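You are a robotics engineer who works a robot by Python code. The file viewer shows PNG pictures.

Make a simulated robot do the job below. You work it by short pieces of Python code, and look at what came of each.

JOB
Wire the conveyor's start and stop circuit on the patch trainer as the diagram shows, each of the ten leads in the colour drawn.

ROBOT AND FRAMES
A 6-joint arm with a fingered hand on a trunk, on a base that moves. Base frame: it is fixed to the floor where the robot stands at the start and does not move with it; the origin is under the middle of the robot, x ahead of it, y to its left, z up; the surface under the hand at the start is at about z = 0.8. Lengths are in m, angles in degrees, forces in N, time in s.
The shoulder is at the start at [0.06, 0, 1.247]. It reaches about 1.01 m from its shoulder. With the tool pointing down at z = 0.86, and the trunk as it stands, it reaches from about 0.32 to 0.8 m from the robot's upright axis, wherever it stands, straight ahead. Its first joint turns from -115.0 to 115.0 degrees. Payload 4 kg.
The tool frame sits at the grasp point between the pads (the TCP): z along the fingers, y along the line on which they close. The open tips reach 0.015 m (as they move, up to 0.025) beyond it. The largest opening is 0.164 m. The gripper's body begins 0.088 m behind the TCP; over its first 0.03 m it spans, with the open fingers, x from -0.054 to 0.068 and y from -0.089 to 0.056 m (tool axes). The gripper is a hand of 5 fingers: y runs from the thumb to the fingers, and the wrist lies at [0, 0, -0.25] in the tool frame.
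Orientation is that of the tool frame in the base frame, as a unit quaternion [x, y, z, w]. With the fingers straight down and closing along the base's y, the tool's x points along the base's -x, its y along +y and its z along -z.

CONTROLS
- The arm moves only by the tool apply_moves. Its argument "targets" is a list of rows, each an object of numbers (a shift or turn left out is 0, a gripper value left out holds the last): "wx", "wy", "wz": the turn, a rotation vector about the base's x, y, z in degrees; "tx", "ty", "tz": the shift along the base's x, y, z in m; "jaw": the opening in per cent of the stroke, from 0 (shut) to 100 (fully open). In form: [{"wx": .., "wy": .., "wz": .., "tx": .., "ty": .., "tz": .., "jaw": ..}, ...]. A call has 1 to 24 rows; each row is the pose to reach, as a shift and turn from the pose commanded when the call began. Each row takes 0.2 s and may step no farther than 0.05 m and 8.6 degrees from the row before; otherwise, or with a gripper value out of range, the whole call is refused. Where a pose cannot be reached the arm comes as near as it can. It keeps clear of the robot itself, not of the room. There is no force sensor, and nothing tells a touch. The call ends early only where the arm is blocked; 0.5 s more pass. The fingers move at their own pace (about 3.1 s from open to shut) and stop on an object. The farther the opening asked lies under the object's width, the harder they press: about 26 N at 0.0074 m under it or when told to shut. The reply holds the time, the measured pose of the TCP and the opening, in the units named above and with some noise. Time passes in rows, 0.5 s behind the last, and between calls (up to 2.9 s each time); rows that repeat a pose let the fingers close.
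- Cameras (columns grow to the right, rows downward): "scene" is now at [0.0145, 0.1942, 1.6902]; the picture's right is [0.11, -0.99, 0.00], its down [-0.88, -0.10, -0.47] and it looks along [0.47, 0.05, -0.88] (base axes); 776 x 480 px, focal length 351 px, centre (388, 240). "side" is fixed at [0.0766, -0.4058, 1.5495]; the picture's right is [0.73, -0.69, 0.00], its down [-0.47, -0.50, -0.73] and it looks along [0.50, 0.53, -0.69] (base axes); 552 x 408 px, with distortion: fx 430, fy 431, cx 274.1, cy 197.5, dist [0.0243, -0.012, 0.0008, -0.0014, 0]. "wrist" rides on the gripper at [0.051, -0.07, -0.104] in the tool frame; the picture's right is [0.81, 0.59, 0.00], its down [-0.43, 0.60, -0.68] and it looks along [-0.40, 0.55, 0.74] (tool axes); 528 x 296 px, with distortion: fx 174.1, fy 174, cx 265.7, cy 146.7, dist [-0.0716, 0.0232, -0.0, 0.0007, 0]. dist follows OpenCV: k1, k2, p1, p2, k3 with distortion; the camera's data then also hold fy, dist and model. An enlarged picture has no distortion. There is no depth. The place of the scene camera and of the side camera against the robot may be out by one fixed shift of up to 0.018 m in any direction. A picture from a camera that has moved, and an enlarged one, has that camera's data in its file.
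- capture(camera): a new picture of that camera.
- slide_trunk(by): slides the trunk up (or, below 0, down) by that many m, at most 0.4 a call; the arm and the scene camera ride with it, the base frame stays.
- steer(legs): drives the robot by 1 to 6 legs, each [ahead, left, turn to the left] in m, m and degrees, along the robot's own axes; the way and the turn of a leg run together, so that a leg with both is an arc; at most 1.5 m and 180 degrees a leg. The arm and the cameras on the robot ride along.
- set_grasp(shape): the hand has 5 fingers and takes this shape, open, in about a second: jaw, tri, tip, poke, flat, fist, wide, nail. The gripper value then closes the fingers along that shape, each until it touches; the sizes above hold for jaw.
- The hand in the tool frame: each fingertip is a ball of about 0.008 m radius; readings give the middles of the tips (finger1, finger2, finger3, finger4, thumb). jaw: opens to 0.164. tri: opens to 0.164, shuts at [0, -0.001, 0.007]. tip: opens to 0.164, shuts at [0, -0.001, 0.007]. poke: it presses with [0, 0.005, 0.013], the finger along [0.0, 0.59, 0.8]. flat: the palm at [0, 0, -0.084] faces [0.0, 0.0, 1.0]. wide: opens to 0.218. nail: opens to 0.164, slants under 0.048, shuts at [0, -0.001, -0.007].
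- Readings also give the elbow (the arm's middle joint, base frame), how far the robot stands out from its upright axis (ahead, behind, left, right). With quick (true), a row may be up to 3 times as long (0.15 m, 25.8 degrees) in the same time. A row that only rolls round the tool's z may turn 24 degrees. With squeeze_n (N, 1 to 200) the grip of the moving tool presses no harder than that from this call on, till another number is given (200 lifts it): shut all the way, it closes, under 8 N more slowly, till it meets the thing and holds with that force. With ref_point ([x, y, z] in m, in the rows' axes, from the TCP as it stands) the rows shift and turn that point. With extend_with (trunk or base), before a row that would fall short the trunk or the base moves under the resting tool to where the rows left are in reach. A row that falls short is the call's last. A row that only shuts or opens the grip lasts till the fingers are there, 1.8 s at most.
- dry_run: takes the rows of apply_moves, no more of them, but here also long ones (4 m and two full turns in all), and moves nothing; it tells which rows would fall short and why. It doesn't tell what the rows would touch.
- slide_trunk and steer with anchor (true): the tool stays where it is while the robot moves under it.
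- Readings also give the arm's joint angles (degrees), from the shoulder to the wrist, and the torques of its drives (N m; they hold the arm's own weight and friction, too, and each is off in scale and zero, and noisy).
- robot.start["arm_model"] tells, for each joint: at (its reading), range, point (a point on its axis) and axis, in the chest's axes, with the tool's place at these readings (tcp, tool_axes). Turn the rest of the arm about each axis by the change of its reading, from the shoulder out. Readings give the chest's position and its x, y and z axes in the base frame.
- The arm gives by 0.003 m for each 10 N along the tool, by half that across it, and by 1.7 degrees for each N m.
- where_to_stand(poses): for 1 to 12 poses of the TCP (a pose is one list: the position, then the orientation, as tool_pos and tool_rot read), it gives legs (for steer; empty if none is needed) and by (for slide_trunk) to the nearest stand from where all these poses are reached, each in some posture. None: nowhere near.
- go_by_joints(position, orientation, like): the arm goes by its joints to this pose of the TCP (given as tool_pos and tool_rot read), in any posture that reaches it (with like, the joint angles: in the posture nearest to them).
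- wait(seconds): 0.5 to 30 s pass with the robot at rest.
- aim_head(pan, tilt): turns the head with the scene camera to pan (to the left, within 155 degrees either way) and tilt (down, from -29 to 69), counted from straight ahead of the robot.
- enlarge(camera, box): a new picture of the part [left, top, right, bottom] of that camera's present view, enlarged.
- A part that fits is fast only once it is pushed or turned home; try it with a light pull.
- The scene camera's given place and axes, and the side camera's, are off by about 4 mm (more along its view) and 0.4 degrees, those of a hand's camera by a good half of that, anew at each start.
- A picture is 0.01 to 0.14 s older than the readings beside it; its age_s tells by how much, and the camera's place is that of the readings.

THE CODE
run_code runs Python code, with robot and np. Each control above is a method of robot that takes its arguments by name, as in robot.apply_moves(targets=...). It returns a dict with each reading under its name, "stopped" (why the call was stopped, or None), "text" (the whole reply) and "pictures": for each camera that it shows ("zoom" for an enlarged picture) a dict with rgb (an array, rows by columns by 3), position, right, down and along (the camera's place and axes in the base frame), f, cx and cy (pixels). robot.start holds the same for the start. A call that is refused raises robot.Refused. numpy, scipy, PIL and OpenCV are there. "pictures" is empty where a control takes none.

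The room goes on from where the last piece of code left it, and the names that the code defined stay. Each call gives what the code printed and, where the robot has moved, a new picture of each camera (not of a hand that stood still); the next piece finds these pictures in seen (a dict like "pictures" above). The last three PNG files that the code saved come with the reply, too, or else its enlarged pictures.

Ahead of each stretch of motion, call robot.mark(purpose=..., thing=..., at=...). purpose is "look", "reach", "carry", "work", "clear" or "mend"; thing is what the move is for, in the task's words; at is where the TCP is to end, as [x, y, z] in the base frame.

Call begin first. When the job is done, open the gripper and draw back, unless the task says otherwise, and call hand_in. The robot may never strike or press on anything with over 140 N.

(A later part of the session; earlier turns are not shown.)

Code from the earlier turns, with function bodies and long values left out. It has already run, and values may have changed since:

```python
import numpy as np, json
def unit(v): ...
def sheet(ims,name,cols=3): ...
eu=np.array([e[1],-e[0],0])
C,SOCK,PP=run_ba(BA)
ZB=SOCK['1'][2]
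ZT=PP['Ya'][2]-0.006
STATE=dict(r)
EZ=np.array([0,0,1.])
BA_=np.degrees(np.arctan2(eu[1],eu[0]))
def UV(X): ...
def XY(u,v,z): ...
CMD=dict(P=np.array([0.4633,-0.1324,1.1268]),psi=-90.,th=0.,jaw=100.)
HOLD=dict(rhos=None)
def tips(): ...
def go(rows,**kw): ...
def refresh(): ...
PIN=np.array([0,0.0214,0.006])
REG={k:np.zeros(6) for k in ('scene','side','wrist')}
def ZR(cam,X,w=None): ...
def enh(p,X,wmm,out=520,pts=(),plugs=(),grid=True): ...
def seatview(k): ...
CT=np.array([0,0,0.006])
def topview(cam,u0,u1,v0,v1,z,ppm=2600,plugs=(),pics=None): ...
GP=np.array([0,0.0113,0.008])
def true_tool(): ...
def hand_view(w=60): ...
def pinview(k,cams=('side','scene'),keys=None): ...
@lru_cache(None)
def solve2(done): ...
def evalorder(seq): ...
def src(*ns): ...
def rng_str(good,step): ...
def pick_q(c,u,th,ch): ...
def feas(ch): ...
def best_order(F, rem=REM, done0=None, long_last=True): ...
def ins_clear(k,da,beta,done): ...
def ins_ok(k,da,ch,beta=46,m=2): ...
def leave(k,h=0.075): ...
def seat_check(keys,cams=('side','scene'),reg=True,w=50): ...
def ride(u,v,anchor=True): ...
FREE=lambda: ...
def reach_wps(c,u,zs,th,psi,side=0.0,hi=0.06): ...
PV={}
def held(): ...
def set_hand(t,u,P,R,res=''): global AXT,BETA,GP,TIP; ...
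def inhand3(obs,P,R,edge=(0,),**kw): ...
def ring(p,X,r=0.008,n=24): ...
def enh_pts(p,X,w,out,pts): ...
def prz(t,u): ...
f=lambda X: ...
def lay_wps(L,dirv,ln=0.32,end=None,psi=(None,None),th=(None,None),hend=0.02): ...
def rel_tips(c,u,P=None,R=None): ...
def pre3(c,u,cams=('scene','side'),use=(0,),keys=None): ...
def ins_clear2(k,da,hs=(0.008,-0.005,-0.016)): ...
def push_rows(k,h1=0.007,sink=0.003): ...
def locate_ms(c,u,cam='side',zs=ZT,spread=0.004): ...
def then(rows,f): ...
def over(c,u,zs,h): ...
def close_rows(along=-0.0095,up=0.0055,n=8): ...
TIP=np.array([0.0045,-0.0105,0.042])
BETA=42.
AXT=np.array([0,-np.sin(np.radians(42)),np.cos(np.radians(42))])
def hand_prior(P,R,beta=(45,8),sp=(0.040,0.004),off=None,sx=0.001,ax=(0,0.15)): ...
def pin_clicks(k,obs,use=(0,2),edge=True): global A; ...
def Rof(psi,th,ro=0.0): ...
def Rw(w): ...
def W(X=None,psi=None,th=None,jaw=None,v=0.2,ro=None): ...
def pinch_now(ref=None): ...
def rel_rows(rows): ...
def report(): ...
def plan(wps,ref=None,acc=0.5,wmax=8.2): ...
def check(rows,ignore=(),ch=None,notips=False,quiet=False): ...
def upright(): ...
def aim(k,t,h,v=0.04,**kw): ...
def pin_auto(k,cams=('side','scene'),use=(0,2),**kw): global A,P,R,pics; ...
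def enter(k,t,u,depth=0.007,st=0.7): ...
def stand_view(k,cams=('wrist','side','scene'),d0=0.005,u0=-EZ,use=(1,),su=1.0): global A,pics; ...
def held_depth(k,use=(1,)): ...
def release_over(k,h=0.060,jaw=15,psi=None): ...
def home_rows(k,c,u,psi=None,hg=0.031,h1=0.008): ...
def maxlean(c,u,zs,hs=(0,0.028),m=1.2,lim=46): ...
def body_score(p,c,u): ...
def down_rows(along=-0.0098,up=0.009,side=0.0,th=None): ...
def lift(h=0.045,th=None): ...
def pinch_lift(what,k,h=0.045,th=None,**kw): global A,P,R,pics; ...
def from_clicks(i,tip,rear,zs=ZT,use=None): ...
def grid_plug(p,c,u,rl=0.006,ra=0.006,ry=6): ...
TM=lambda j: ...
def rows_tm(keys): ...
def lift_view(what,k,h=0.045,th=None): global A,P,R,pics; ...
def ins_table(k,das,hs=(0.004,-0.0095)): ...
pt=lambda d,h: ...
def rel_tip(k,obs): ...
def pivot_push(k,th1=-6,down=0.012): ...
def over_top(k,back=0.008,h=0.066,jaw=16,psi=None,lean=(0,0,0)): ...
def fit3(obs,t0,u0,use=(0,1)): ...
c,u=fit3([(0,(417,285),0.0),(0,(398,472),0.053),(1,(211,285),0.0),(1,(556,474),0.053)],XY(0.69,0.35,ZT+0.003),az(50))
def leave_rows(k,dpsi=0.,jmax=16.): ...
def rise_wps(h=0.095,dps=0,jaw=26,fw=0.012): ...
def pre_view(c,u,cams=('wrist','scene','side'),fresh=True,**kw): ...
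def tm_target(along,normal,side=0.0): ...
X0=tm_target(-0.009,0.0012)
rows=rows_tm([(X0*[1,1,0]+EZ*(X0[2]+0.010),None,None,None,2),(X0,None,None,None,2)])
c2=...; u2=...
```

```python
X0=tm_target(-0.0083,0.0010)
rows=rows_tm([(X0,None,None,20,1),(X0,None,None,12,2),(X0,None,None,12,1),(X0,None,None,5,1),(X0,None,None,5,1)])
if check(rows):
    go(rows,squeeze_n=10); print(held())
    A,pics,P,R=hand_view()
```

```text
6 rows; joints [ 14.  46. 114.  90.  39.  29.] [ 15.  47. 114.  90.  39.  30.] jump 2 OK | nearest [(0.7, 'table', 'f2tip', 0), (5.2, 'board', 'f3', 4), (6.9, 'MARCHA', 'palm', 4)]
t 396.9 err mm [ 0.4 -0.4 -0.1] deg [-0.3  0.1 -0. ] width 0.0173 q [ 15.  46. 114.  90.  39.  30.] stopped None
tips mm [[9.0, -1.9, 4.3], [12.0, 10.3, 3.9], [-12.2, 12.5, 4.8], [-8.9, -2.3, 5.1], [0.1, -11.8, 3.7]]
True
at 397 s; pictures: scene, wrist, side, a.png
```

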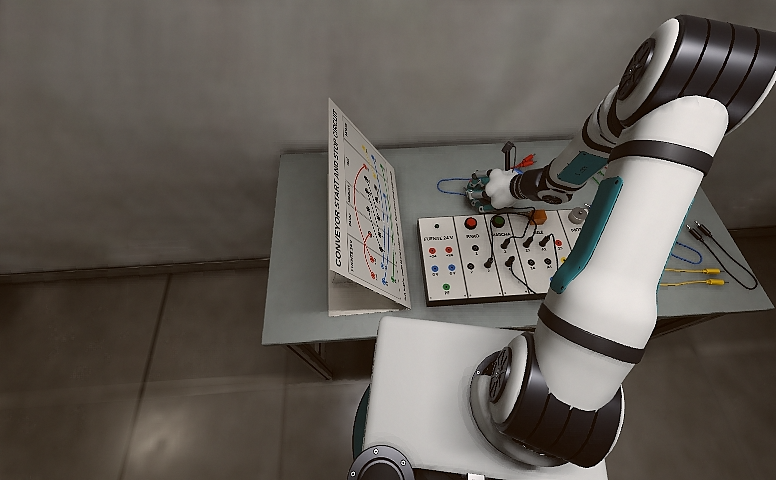

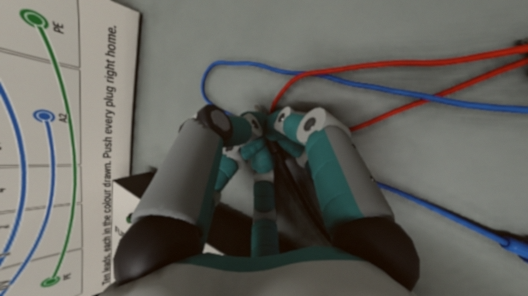

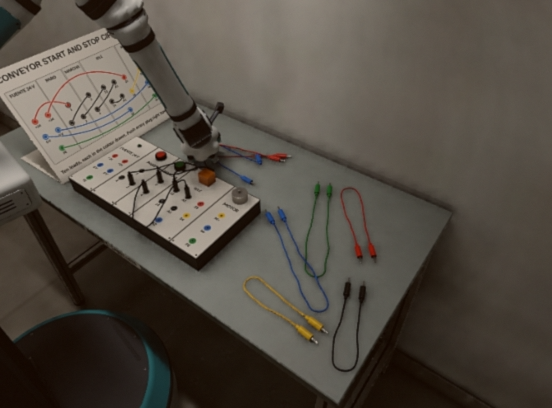

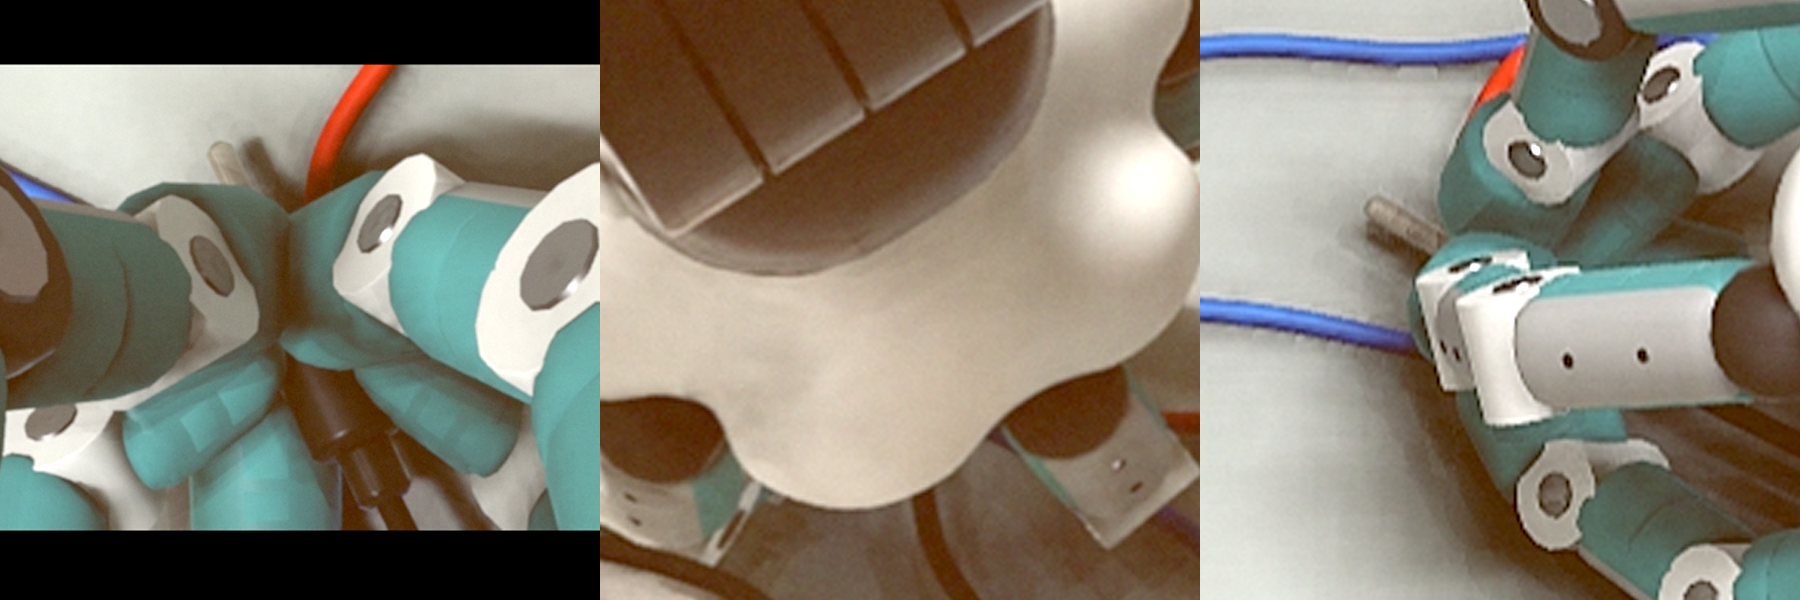

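```python
lift_view('black plug','2L',h=0.05)
```

```text
tips mm [[9.0, -1.9, 4.3], [12.0, 10.3, 3.9], [-12.2, 12.5, 4.8], [-8.9, -2.3, 5.1], [0.1, -11.8, 3.7]]
t 398.5 err mm [ 0.9  0.2 -0.2] deg [-0.1  0.3 -0. ] width 0.0158 q [ 15.  39. 117.  84.  39.  37.] stopped None
tips mm [[7.6, -1.7, 2.2], [11.9, 9.6, 4.0], [-11.8, 12.4, 3.5], [-7.8, -2.2, 4.2], [-0.2, -8.9, 4.4]]
at 399 s; pictures: scene, wrist, side, a.png
```

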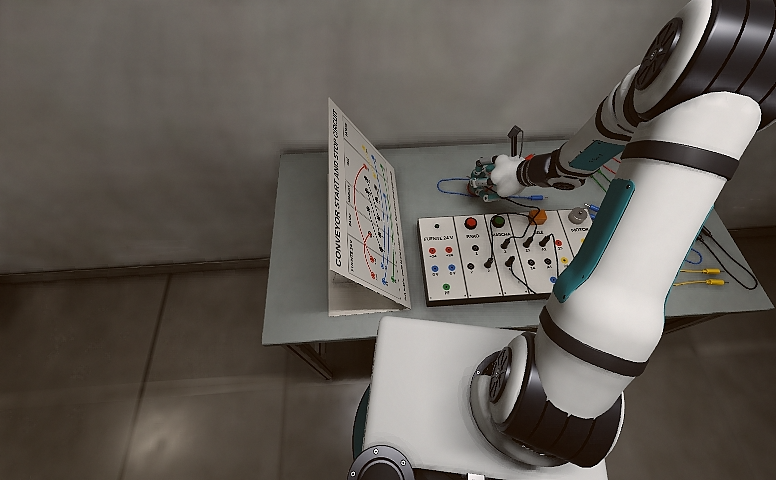

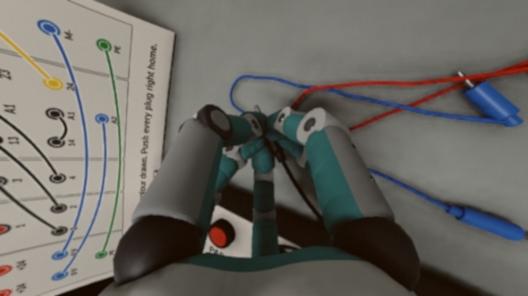

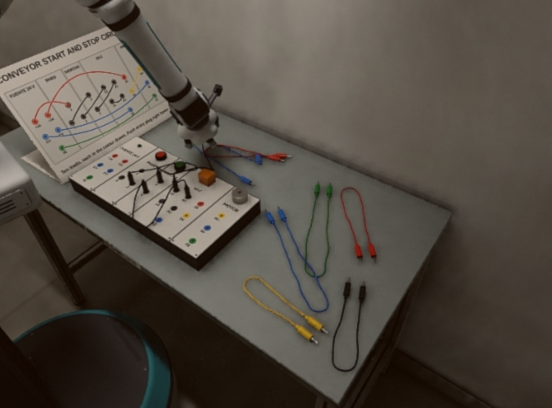

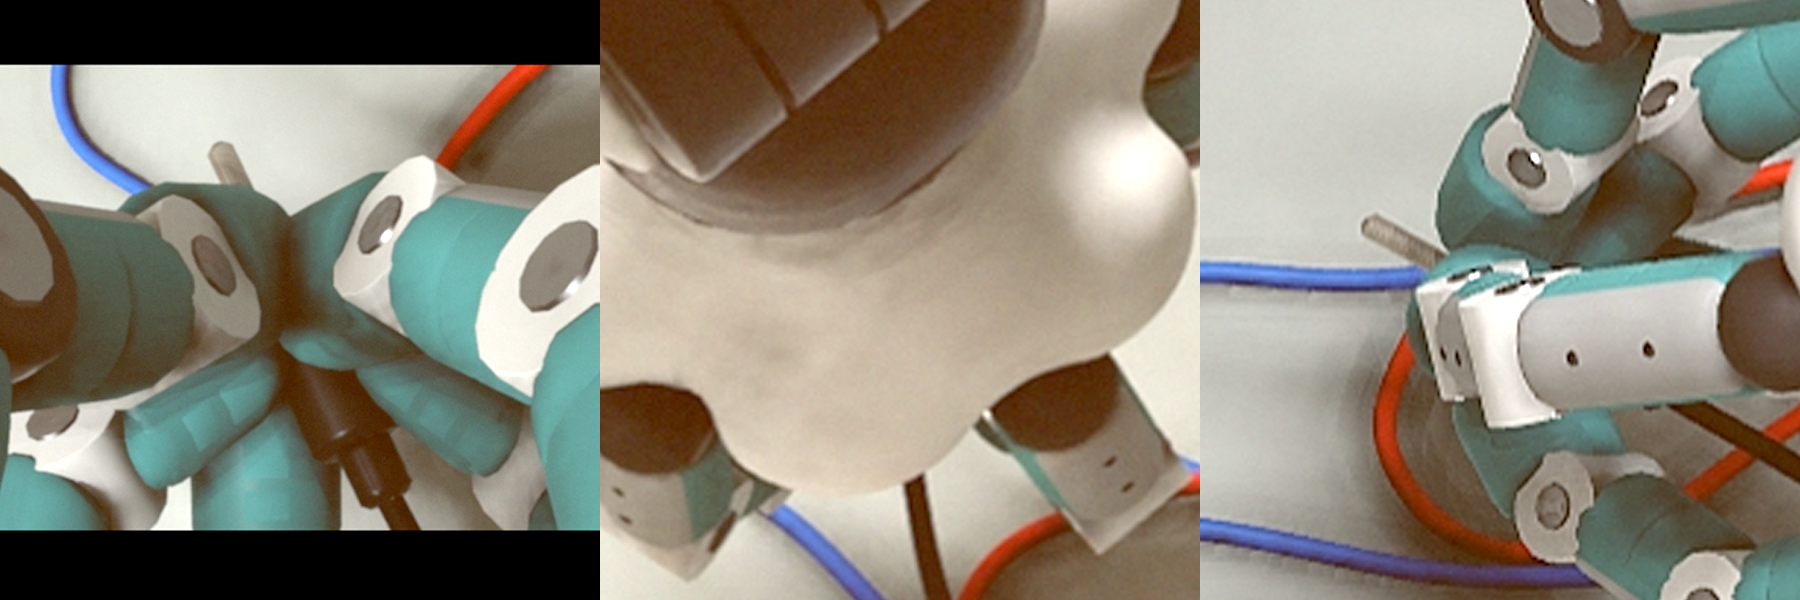

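```python
t,u=inhand3([(0,(219,146),0.0),(0,(384,490),0.053),(2,(167,220),0.0)],P,R,edge=(),beta=(40,10))
print(TIP,AXT,BETA,GP)
ins_table('2L',range(-120,-55,10))
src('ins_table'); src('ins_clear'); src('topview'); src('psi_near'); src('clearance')
im=topview('scene',0.30,0.85,0.0,0.55,ZB,1600)
```

```text
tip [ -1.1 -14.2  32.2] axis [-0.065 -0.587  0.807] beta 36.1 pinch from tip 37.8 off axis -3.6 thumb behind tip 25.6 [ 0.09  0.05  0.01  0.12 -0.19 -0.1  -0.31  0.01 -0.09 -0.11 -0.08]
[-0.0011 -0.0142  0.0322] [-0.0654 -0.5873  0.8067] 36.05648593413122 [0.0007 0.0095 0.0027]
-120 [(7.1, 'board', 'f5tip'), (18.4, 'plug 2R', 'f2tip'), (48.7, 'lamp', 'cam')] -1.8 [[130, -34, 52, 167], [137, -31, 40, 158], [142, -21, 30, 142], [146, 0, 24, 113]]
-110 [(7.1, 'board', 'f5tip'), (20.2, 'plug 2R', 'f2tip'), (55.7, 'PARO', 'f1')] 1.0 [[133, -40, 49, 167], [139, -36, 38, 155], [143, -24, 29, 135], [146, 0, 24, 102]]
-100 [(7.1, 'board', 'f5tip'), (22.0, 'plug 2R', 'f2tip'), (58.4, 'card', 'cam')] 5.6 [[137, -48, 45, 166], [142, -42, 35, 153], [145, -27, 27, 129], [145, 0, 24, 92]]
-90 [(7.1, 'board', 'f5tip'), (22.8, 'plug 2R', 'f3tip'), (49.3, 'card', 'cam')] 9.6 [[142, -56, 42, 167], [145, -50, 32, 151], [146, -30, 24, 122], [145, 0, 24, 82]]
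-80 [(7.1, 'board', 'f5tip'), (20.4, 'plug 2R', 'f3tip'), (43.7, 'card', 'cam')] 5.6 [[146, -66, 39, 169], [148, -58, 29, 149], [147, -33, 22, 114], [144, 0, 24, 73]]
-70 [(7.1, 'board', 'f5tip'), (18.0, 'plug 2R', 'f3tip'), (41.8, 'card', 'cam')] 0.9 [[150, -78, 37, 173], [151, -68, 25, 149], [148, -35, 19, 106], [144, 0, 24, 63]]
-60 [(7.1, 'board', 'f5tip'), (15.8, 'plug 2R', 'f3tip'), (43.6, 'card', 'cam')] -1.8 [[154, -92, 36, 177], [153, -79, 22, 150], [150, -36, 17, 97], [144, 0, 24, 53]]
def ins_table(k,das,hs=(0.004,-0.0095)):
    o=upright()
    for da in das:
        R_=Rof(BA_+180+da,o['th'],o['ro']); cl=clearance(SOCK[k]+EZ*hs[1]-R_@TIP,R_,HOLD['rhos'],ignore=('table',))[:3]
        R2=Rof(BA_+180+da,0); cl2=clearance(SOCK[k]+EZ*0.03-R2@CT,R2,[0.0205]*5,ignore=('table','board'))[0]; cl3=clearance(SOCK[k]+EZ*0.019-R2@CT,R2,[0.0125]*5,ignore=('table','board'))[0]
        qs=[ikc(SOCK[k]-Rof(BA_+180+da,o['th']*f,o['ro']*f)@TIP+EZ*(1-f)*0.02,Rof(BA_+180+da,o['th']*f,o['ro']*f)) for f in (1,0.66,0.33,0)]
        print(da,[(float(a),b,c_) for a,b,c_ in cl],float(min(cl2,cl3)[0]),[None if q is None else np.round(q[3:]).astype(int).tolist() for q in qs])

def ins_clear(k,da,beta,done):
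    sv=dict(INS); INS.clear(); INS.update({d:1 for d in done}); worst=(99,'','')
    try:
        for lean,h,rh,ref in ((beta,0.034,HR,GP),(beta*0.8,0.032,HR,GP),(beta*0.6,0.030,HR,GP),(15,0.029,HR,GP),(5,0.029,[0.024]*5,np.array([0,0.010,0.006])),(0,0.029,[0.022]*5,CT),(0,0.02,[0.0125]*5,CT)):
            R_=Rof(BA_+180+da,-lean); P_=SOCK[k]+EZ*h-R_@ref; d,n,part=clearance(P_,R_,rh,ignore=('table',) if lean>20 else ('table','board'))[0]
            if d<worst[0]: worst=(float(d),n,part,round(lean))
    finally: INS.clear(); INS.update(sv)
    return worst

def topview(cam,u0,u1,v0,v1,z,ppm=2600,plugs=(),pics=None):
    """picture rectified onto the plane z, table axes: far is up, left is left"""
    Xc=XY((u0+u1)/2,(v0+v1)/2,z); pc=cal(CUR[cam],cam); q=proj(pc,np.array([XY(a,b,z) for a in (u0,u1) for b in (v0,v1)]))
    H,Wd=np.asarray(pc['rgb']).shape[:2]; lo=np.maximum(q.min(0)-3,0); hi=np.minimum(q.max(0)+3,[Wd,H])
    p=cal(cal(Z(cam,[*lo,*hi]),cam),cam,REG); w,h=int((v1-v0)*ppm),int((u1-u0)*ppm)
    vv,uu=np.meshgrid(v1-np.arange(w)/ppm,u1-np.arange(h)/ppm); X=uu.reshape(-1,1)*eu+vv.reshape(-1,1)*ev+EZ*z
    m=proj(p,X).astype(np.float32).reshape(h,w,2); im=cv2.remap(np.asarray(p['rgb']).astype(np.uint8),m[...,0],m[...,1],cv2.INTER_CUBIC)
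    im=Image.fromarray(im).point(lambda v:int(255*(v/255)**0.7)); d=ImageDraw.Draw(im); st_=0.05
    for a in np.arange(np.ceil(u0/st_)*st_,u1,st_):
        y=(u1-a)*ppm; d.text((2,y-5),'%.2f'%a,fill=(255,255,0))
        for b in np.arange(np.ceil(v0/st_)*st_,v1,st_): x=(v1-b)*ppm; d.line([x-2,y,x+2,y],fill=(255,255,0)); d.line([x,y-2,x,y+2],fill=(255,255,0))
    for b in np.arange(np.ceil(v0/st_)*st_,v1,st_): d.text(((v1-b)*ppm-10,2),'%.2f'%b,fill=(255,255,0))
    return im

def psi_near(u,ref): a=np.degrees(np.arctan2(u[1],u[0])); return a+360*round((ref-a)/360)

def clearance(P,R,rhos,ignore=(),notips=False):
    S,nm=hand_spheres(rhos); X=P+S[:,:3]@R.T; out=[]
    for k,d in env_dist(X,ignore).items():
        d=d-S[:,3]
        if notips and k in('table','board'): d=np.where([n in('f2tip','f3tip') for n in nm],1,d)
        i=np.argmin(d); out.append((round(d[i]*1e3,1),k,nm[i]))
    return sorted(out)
at 401 s; pictures: 1799_zoom.png
```

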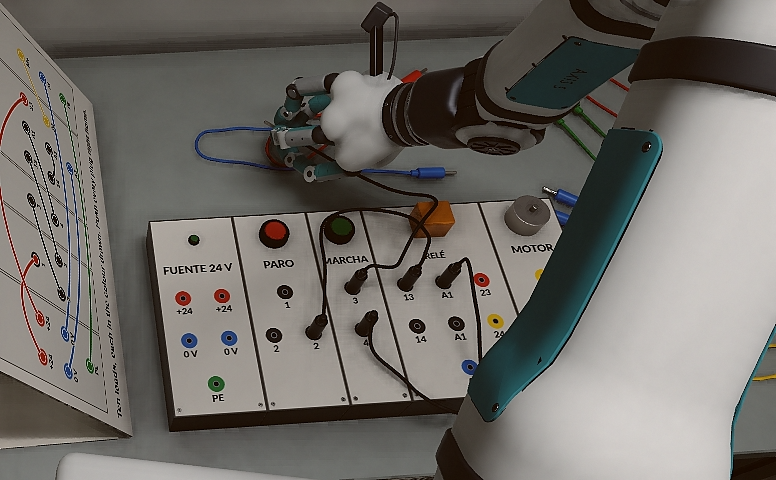

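```python
k='2L'; S_=SOCK[k]; ps=BA_+180-90-360; o=upright()
print(UV(pinch_now(TIP)))
rows=plan([W(XY(0.635,0.350,ZB+0.075),th=22,psi=-297,v=0.16),W(XY(0.50,0.362,ZB+0.085),th=-22,psi=-268,ro=o['ro']*0.7,v=0.16),W(S_+EZ*0.05+eu*0.006,psi=ps,v=0.12,**o),W(S_+EZ*0.015,v=0.07)],ref=TIP)
if check(rows):
    robot.mark(purpose='carry',thing='black plug to socket 2L',at=[float(x) for x in rows[-1]['P']]); go(rows); tips()
    A,pics,P,R,t,u=pinview(k,keys=FREE())
```

```text
[0.6836 0.347  0.8546]
16 rows; joints [-34.  11. 117. -54.  36.  45.] [ 14.  36. 142.  75.  48. 164.] jump 18 OK | nearest [(28.9, 'plug 2R', 'f3tip', 15), (31.6, 'board', 'f5tip', 15), (33.2, 'MARCHA', 'f3', 0)]
t 405.1 err mm [ 1.8 -1.2 -0. ] deg [ 0.   0.3 -0.2] width 0.0157 q [-34.  21. 142. -54.  44. 163.] stopped None
tips mm [[7.6, -1.7, 2.2], [11.9, 9.6, 4.0], [-12.4, 11.4, 4.1], [-7.8, -2.2, 4.2], [-0.2, -8.9, 4.4]]
wrist 24R(0.1,-2.0|8.4,42) 1(0.8,-4.1|8.3,48) 0L(-1.9,-1.2|8.4,48) 0R(-1.5,-2.4|8.3,48) 2L(-1.1,-3.9|8.3,48) PEL(-3.1,-2.1|8.2,48)
 -> [-0.53 -3.11  1.37  0.12  0.17 -0.03] rms 0.41
true-cmd [ 1.5 -0.8  0.3] tip-socket [ 1.23 -0.9  15.3 ] axis [-0.005  -0.0018 -1.    ]
at 410 s; pictures: scene, wrist, side, a.png
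```

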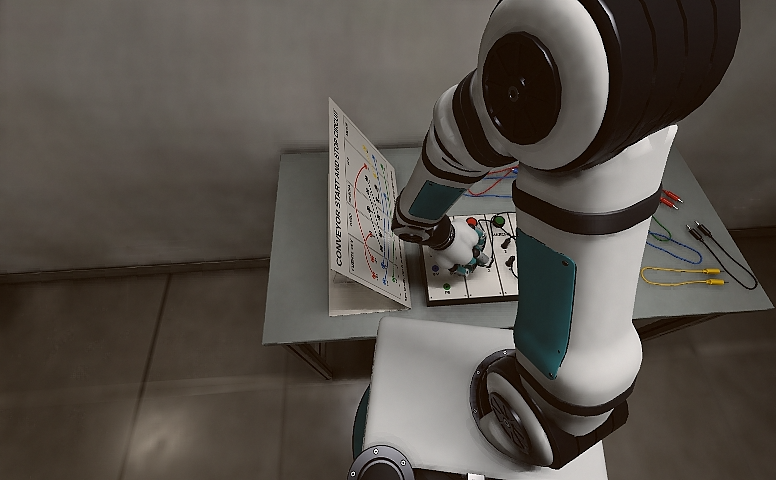

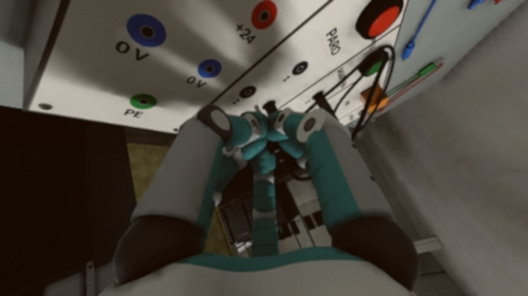

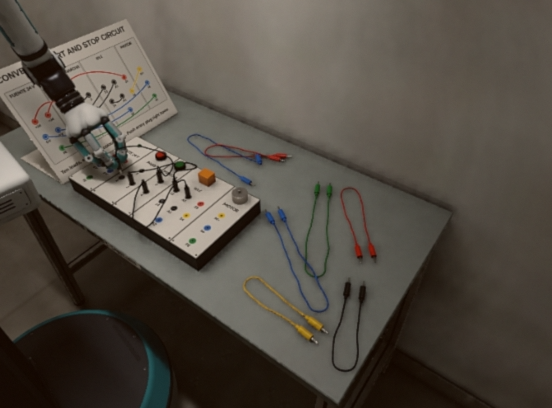

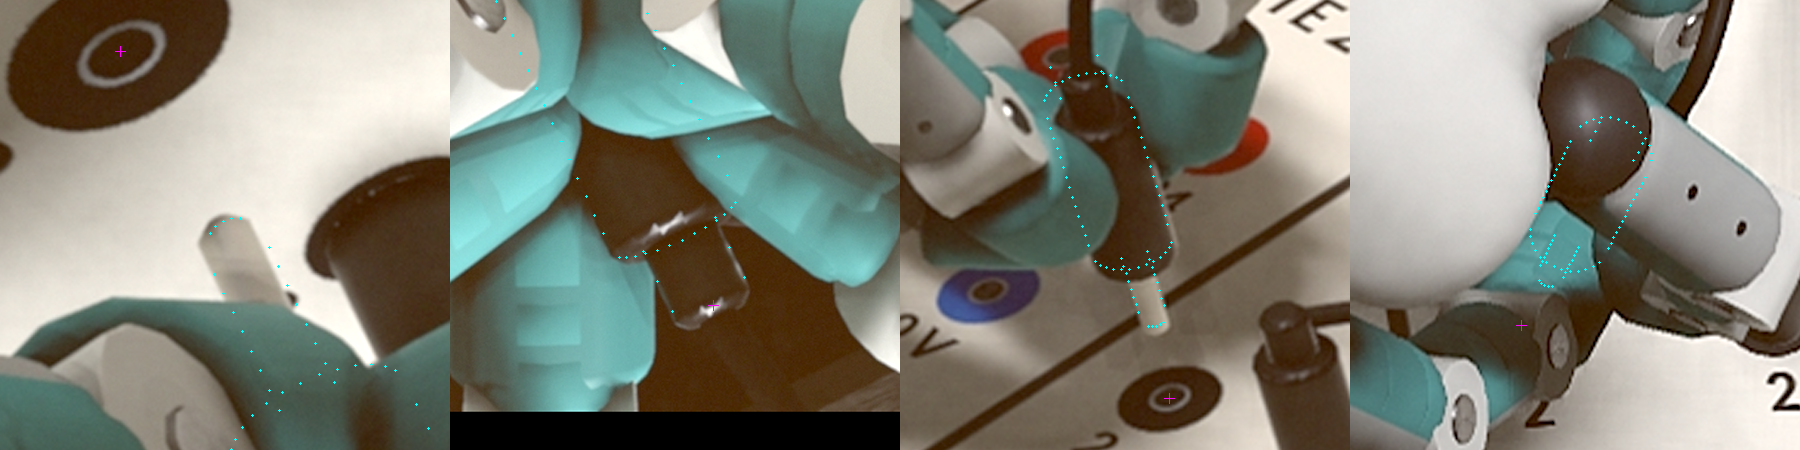

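```python
t,u=pin_clicks(k,[(0,(219,227),0.0),(1,(262,305),0.053),(2,(256,326),0.0),(2,(185,88),0.053)])
```

```text
tip [ -1.4 -14.5  32.7] axis [-0.016 -0.684  0.729] beta 43.2 pinch from tip 38.0 off axis 1.4 thumb behind tip 24.5 [-0.02 -0.42 -0.04  0.52 -0.06  0.28  0.21 -0.18  0.12 -0.03 -0.02 -0.1   0.14]
tip-socket [ 0.95 -0.98 14.72] [ 0.022  0.129 -0.991]
tip [ -1.5 -14.5  33.1] axis [-0.04  -0.647  0.761] beta 40.4 pinch from tip 38.3 off axis -0.2 thumb behind tip 25.5 ([18, 53], 0.125)
tip-socket [ 0.89 -1.24 14.37] axis [ 0.007  0.077 -0.997]
at 410 s; pictures: a.png
```

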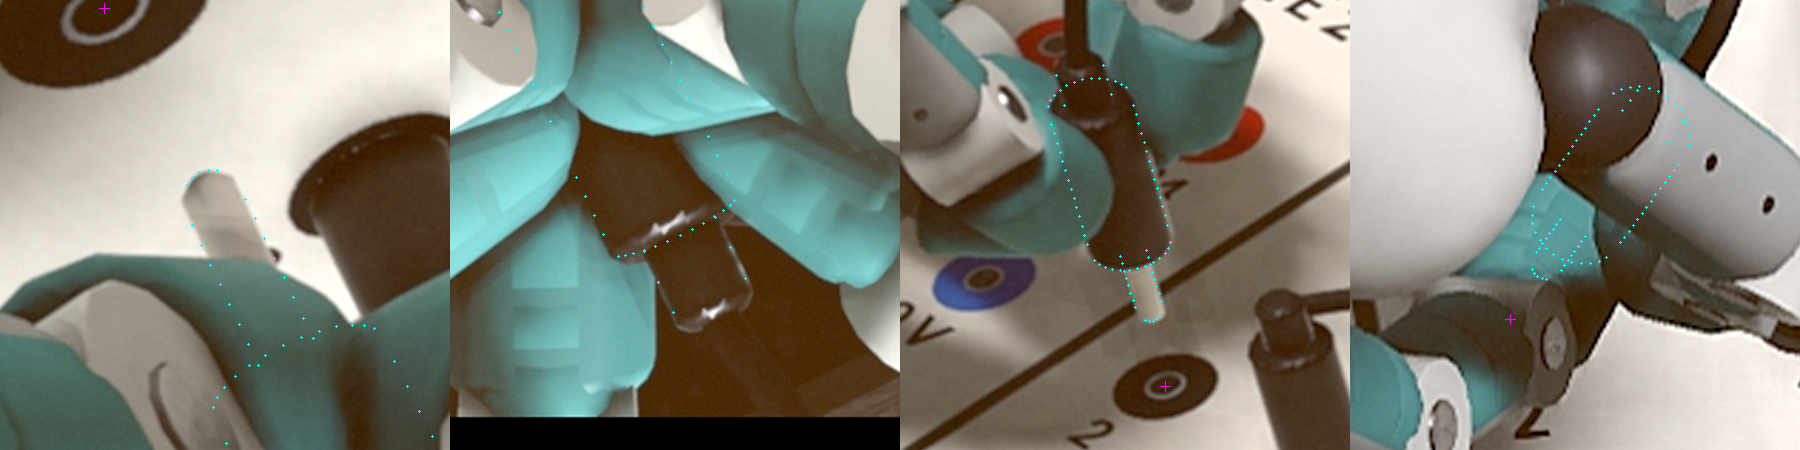

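```python
rows=aim(k,t,0.004,**upright())
if check(rows):
    go(rows); t,u=pin_auto(k)
```

```text
2 rows; joints [-37.  25. 139. -54.  45. 165.] [-35.  27. 140. -54.  47. 166.] jump 3 OK | nearest [(20.2, 'board', 'f5tip', 1), (29.0, 'plug 2R', 'f3tip', 0), (44.3, 'card', 'cam', 1)]
t 412.6 err mm [ 1.7 -0.1  0.8] deg [-0.1  0.   0.1] width 0.0157 q [-37.  27. 139. -54.  48. 166.] stopped None
wrist 24R(-1.8,-2.5|8.3,48) 1(-1.1,-1.5|8.1,48) 0L(-2.2,-0.9|8.2,48) 0R(-2.0,-1.2|8.1,48) 2L(-1.8,-1.7|8.1,48) PEL(-2.5,-1.2|8.0,48)
 -> [ 1.16 -2.01 -0.57  0.24  0.08  0.08] rms 4.35
true-cmd [1.  0.  3.2] tip-socket [-0.31  0.64  6.99] axis [-0.0017 -0.0075 -1.    ]
tip [ -1.1 -15.5  35.6] axis [-0.04  -0.646  0.763] beta 40.2 pinch from tip 40.9 off axis 0.6 thumb behind tip 28.1 ([21, 53], 0.109)
tip-socket [ 0.31 -0.11  4.44] axis [-0.001 -0.01  -1.   ]
at 417 s; pictures: scene, wrist, side, a.png
```

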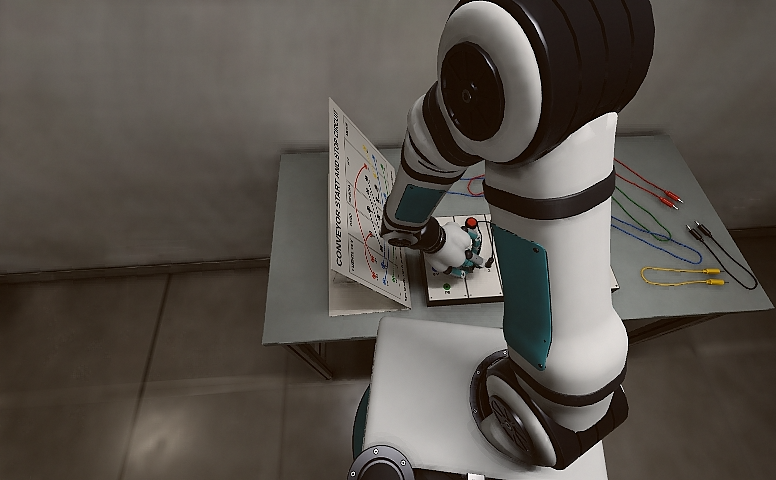

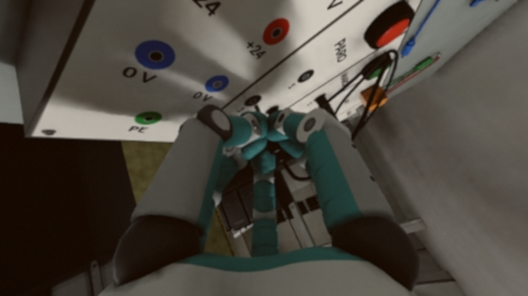

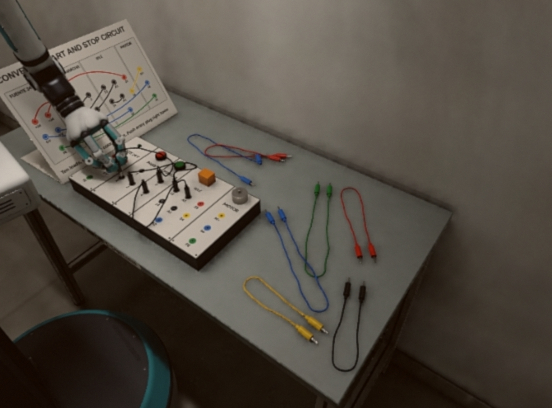

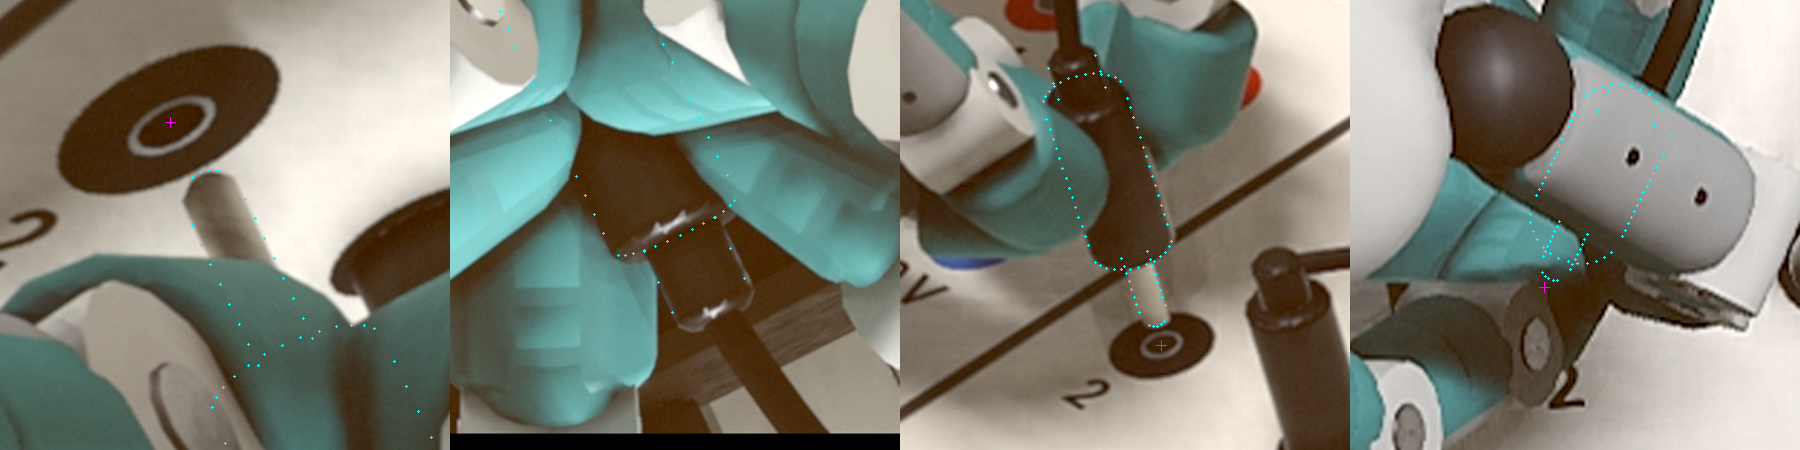

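```python
rows=enter(k,t,u,depth=0.007)
if check(rows):
    robot.mark(purpose='work',thing='black plug into socket 2L',at=[float(x) for x in rows[-1]['P']]); go(rows); tips()
    c,u=stand_view(k,use=(1,),su=0.3,d0=0.006)
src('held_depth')
```

```text
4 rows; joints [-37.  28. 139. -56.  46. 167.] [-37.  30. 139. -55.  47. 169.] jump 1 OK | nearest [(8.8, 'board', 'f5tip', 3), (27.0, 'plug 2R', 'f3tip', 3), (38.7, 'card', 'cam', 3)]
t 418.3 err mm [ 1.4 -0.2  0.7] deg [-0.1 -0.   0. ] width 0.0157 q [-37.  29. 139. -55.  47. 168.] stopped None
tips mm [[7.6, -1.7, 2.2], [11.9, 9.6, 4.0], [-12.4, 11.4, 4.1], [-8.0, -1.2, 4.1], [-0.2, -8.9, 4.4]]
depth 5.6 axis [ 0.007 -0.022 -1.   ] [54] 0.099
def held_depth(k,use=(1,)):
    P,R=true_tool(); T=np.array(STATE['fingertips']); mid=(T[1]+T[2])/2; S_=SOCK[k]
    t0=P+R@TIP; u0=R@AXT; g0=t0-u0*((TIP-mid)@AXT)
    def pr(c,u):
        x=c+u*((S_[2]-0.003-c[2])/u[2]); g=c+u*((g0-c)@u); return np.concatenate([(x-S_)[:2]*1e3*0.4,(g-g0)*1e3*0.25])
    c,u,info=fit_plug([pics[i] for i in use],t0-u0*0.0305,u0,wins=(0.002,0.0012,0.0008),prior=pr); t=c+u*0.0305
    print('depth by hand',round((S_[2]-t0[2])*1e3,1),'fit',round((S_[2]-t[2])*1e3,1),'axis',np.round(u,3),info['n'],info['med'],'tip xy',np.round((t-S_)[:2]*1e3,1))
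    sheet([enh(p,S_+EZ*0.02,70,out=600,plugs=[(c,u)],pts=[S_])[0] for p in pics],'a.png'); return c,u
at 421 s; pictures: scene, wrist, side, a.png
```

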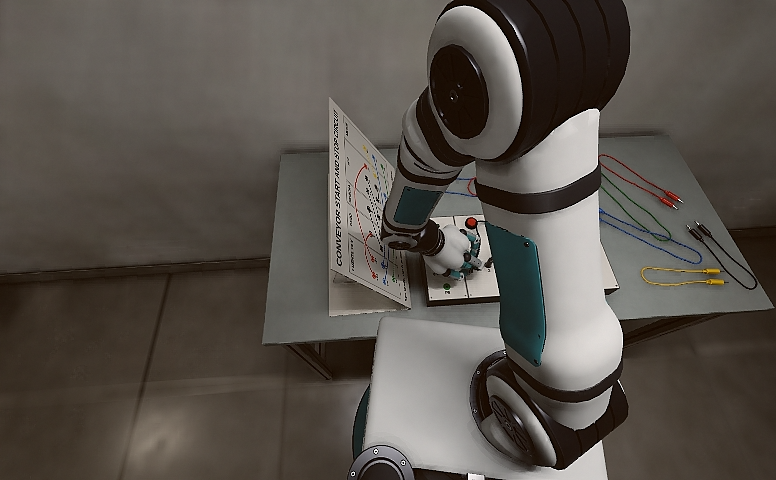

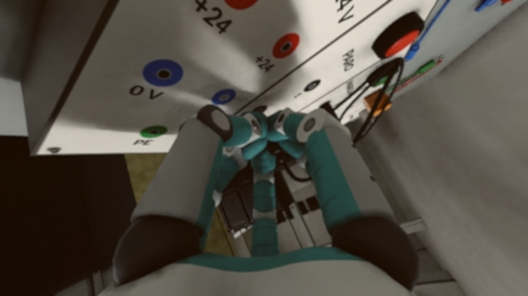

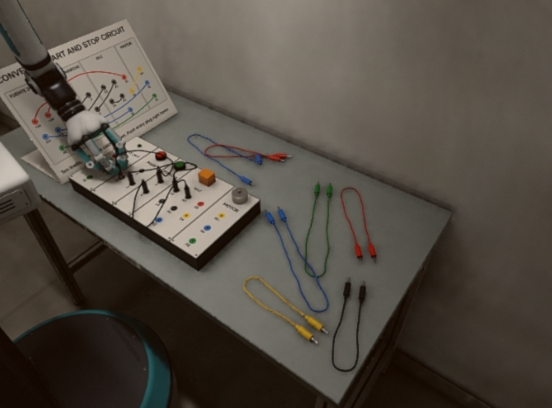

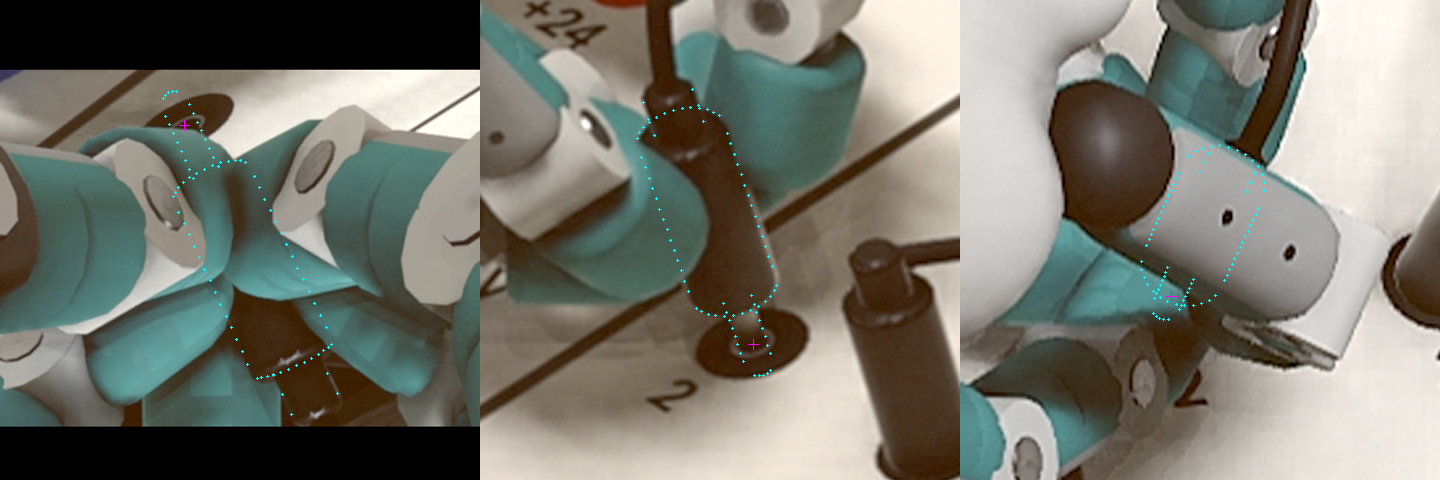

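```python
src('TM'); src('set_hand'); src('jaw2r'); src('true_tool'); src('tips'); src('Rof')
print(GP,CT,PIN,[ (j,np.round(TM(j)*1e3,1).tolist()) for j in (5,8,12,16,20,24)])
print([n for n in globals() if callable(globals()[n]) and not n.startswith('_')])
```

```text
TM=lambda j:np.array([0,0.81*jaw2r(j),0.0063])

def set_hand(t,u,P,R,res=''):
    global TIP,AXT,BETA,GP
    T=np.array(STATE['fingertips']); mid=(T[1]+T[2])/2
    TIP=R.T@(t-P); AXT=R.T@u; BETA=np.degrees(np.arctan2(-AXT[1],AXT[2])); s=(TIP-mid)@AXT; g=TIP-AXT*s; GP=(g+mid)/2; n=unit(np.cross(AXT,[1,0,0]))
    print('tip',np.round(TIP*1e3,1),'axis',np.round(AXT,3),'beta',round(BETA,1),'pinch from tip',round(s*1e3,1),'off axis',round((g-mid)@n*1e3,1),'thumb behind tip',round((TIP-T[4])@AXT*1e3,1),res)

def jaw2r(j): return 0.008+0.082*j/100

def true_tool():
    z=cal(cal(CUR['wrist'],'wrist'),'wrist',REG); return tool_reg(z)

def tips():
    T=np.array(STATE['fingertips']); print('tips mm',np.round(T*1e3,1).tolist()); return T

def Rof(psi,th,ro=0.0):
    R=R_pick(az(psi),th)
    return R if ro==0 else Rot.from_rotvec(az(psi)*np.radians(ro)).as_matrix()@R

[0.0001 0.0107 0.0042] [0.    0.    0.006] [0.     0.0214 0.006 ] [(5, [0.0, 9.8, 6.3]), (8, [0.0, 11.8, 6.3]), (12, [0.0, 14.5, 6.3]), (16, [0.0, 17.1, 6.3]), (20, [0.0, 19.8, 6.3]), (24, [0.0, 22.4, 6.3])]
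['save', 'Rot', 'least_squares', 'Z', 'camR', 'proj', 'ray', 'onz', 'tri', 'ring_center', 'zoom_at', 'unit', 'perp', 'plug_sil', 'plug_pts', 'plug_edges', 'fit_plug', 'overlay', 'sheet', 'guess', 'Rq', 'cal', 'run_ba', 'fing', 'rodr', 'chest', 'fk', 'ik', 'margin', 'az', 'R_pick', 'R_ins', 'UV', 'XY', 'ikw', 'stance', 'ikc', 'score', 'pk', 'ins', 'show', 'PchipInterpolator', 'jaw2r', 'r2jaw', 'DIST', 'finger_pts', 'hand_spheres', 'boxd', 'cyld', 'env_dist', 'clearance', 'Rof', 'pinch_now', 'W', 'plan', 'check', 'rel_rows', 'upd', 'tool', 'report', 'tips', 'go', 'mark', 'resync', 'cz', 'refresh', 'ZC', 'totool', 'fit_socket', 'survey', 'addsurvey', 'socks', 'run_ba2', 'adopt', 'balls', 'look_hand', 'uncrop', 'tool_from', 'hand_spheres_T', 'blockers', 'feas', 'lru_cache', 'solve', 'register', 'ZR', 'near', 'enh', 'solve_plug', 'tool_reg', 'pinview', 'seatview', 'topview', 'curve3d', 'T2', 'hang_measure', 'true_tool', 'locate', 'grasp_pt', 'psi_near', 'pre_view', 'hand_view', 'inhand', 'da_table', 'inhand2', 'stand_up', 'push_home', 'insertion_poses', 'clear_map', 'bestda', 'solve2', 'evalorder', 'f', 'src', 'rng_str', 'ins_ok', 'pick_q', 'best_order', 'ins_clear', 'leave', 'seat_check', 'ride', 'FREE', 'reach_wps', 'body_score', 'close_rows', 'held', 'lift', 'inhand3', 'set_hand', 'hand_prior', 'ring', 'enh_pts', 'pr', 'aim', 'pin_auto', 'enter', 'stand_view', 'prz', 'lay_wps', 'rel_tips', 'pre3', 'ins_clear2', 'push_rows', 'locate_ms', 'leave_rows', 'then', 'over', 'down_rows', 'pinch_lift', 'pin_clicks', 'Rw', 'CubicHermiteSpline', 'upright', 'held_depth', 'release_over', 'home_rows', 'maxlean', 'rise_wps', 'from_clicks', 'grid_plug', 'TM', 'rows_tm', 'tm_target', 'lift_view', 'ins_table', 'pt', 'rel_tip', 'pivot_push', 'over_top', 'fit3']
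at 421 s; pictures: none, as the robot has not moved
```

```python
def pivot_open(k,jaw=23,psi=None):
    S_=SOCK[k]; g0=pinch_now(GP); P,R=true_tool(); off=(P-CMD['P'])*[1,1,0]
    r1=plan([W(g0-EZ*0.0005,th=0,ro=0,v=0.03)],ref=GP,wmax=7)
    def f():
        X=pinch_now(np.array([GP[0],GP[1],0.0063])); ps=CMD['psi']
        r2=[dict(P=X-Rof(ps,0)@np.array([GP[0],max(TM(j)[1],GP[1]),0.0063]),psi=ps,th=0.,ro=0.,jaw=float(j)) for j in (10,15,20,jaw)]
        fin=(S_-off)*[1,1,0]+EZ*(X[2]+0.002)
        return then(r2,lambda:plan([W(fin,v=0.04,psi=psi)],ref=CT))
    return then(r1,f)
rows=pivot_open(k)
if check(rows):
    go(rows); tips(); c,u=stand_view(k,use=(1,2),su=0.3,d0=0.006)
```

```text
13 rows; joints [-33.  14. 141. -54.  20.  84.] [ -5.  25. 146.   0.  40. 163.] jump 24 OK | nearest [(8.6, 'plug 2R', 'f2tip', 12), (10.5, 'board', 'f5tip', 0), (43.2, 'plug 3', 'f2', 12)]
t 426.4 err mm [ 1.6 -2.  -0.2] deg [-0.1  0.1 -0. ] width 0.0371 q [ -5.  13. 145.  -0.  22.  85.] stopped None
tips mm [[25.2, -8.2, 6.0], [16.0, 21.0, 6.7], [-16.2, 21.7, 5.9], [-24.9, -8.2, 6.6], [0.0, -27.3, 6.7]]
depth 6.7 axis [-0.04   0.067 -0.997] [42, 36] 0.061
at 426 s; pictures: scene, wrist, side, a.png
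```

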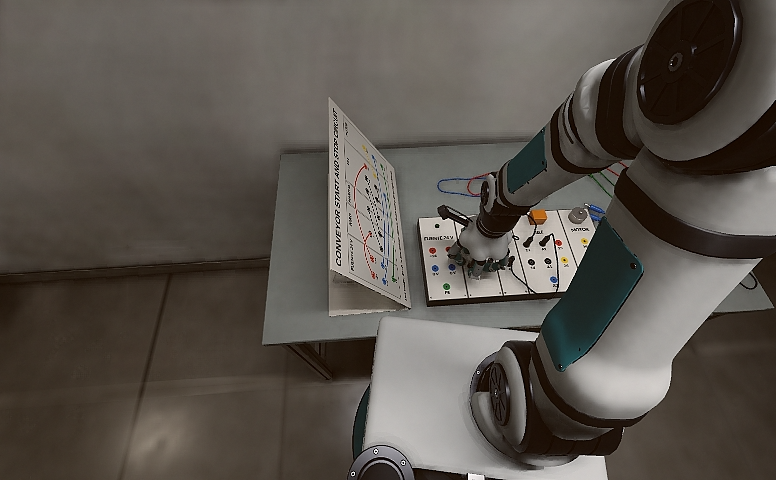

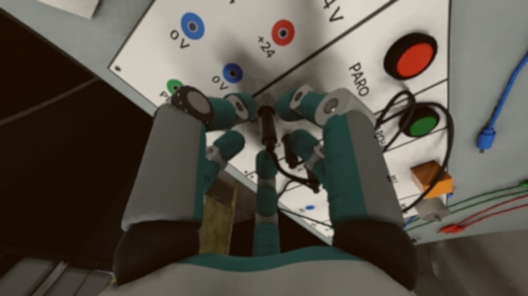

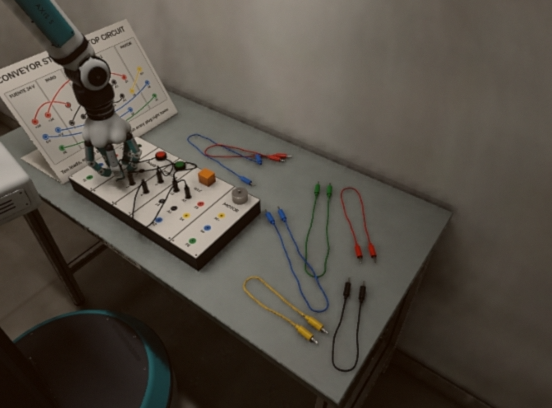

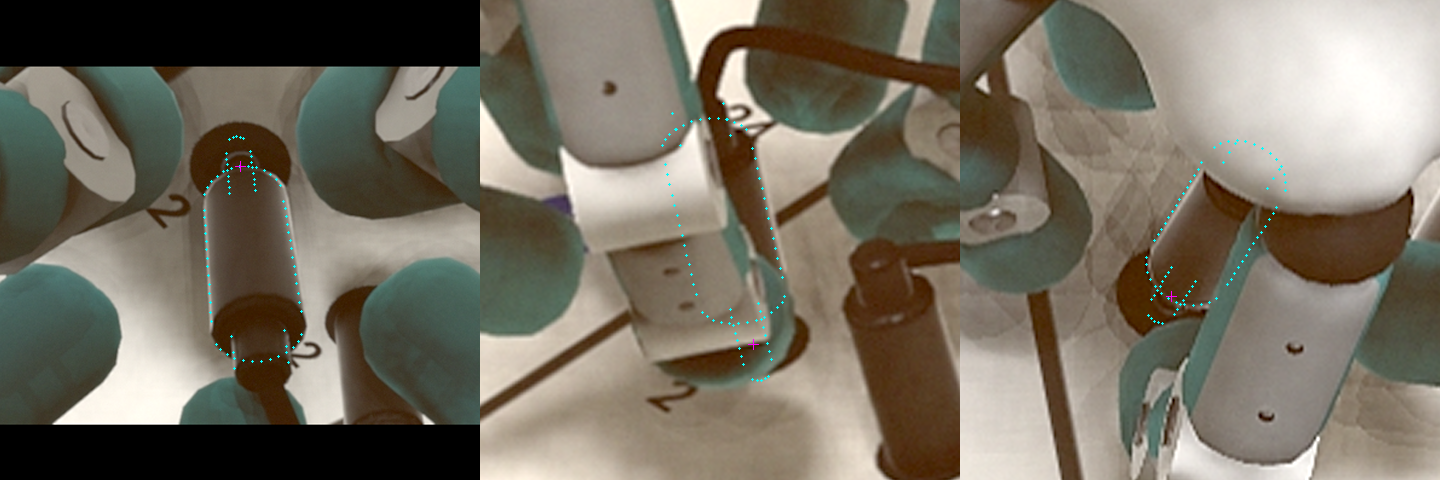

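```python
def home2(k,c,u,psi=None,hg=0.031,h1=0.008):
    S_=SOCK[k]; P,R=true_tool(); off=(P-CMD['P'])*[1,1,0]
    at=lambda h:c+u*((S_[2]+h-c[2])/u[2])
    low=(at(hg)*0.6+S_*0.4)*[1,1,0]+EZ*(S_[2]+hg)
    r1=plan([W(low-off,v=0.03,psi=psi,jaw=min(CMD['jaw'],14))],ref=CT)
    def f():
        rows=[dict(CMD,jaw=0.,P=CMD['P']-EZ*dz) for dz in (0.0,0.0007,0.0015,0.0025)]
        return then(rows,lambda:plan([W(S_-off+EZ*(hg-0.006),v=0.012),W(S_-off+EZ*h1,v=0.022)],ref=CT))
    return then(r1,f)
print((pinch_now(CT)-S_)*1e3)
rows=home2(k,c,u); HOLD['rhos']=None
check(rows)
go(rows,squeeze_n=200); tips(); A,hw,hd,hs=seatview(k)
```

```text
[-1.2935  0.0279 30.0371]
12 rows; joints [ -5.  14. 145.   0.  17.  85.] [ -5.  19. 145.   0.  21.  85.] jump 1 OK | nearest [(-1.3, 'board', 'f1tip', 11), (7.1, 'plug 2R', 'f2', 11), (43.7, 'table', 'f1tip', 11)]
t 430.0 err mm [ 2.4 -1.5 12.3] deg [-0.2 -0.2  0.1] width 0.0198 q [ -5.  16. 145.  -0.  19.  85.] stopped None
tips mm [[10.3, -3.7, 2.1], [6.7, 9.3, 2.3], [-7.1, 7.6, 3.0], [-11.1, -4.4, 3.4], [0.1, -13.4, 3.2]]
tips over socket [[10.8, 3.4, 24.0], [7.3, -9.6, 23.9], [-6.5, -7.9, 23.1], [-10.6, 4.1, 22.7], [0.6, 13.1, 22.9]]
at 430 s; pictures: scene, wrist, side, a.png
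```

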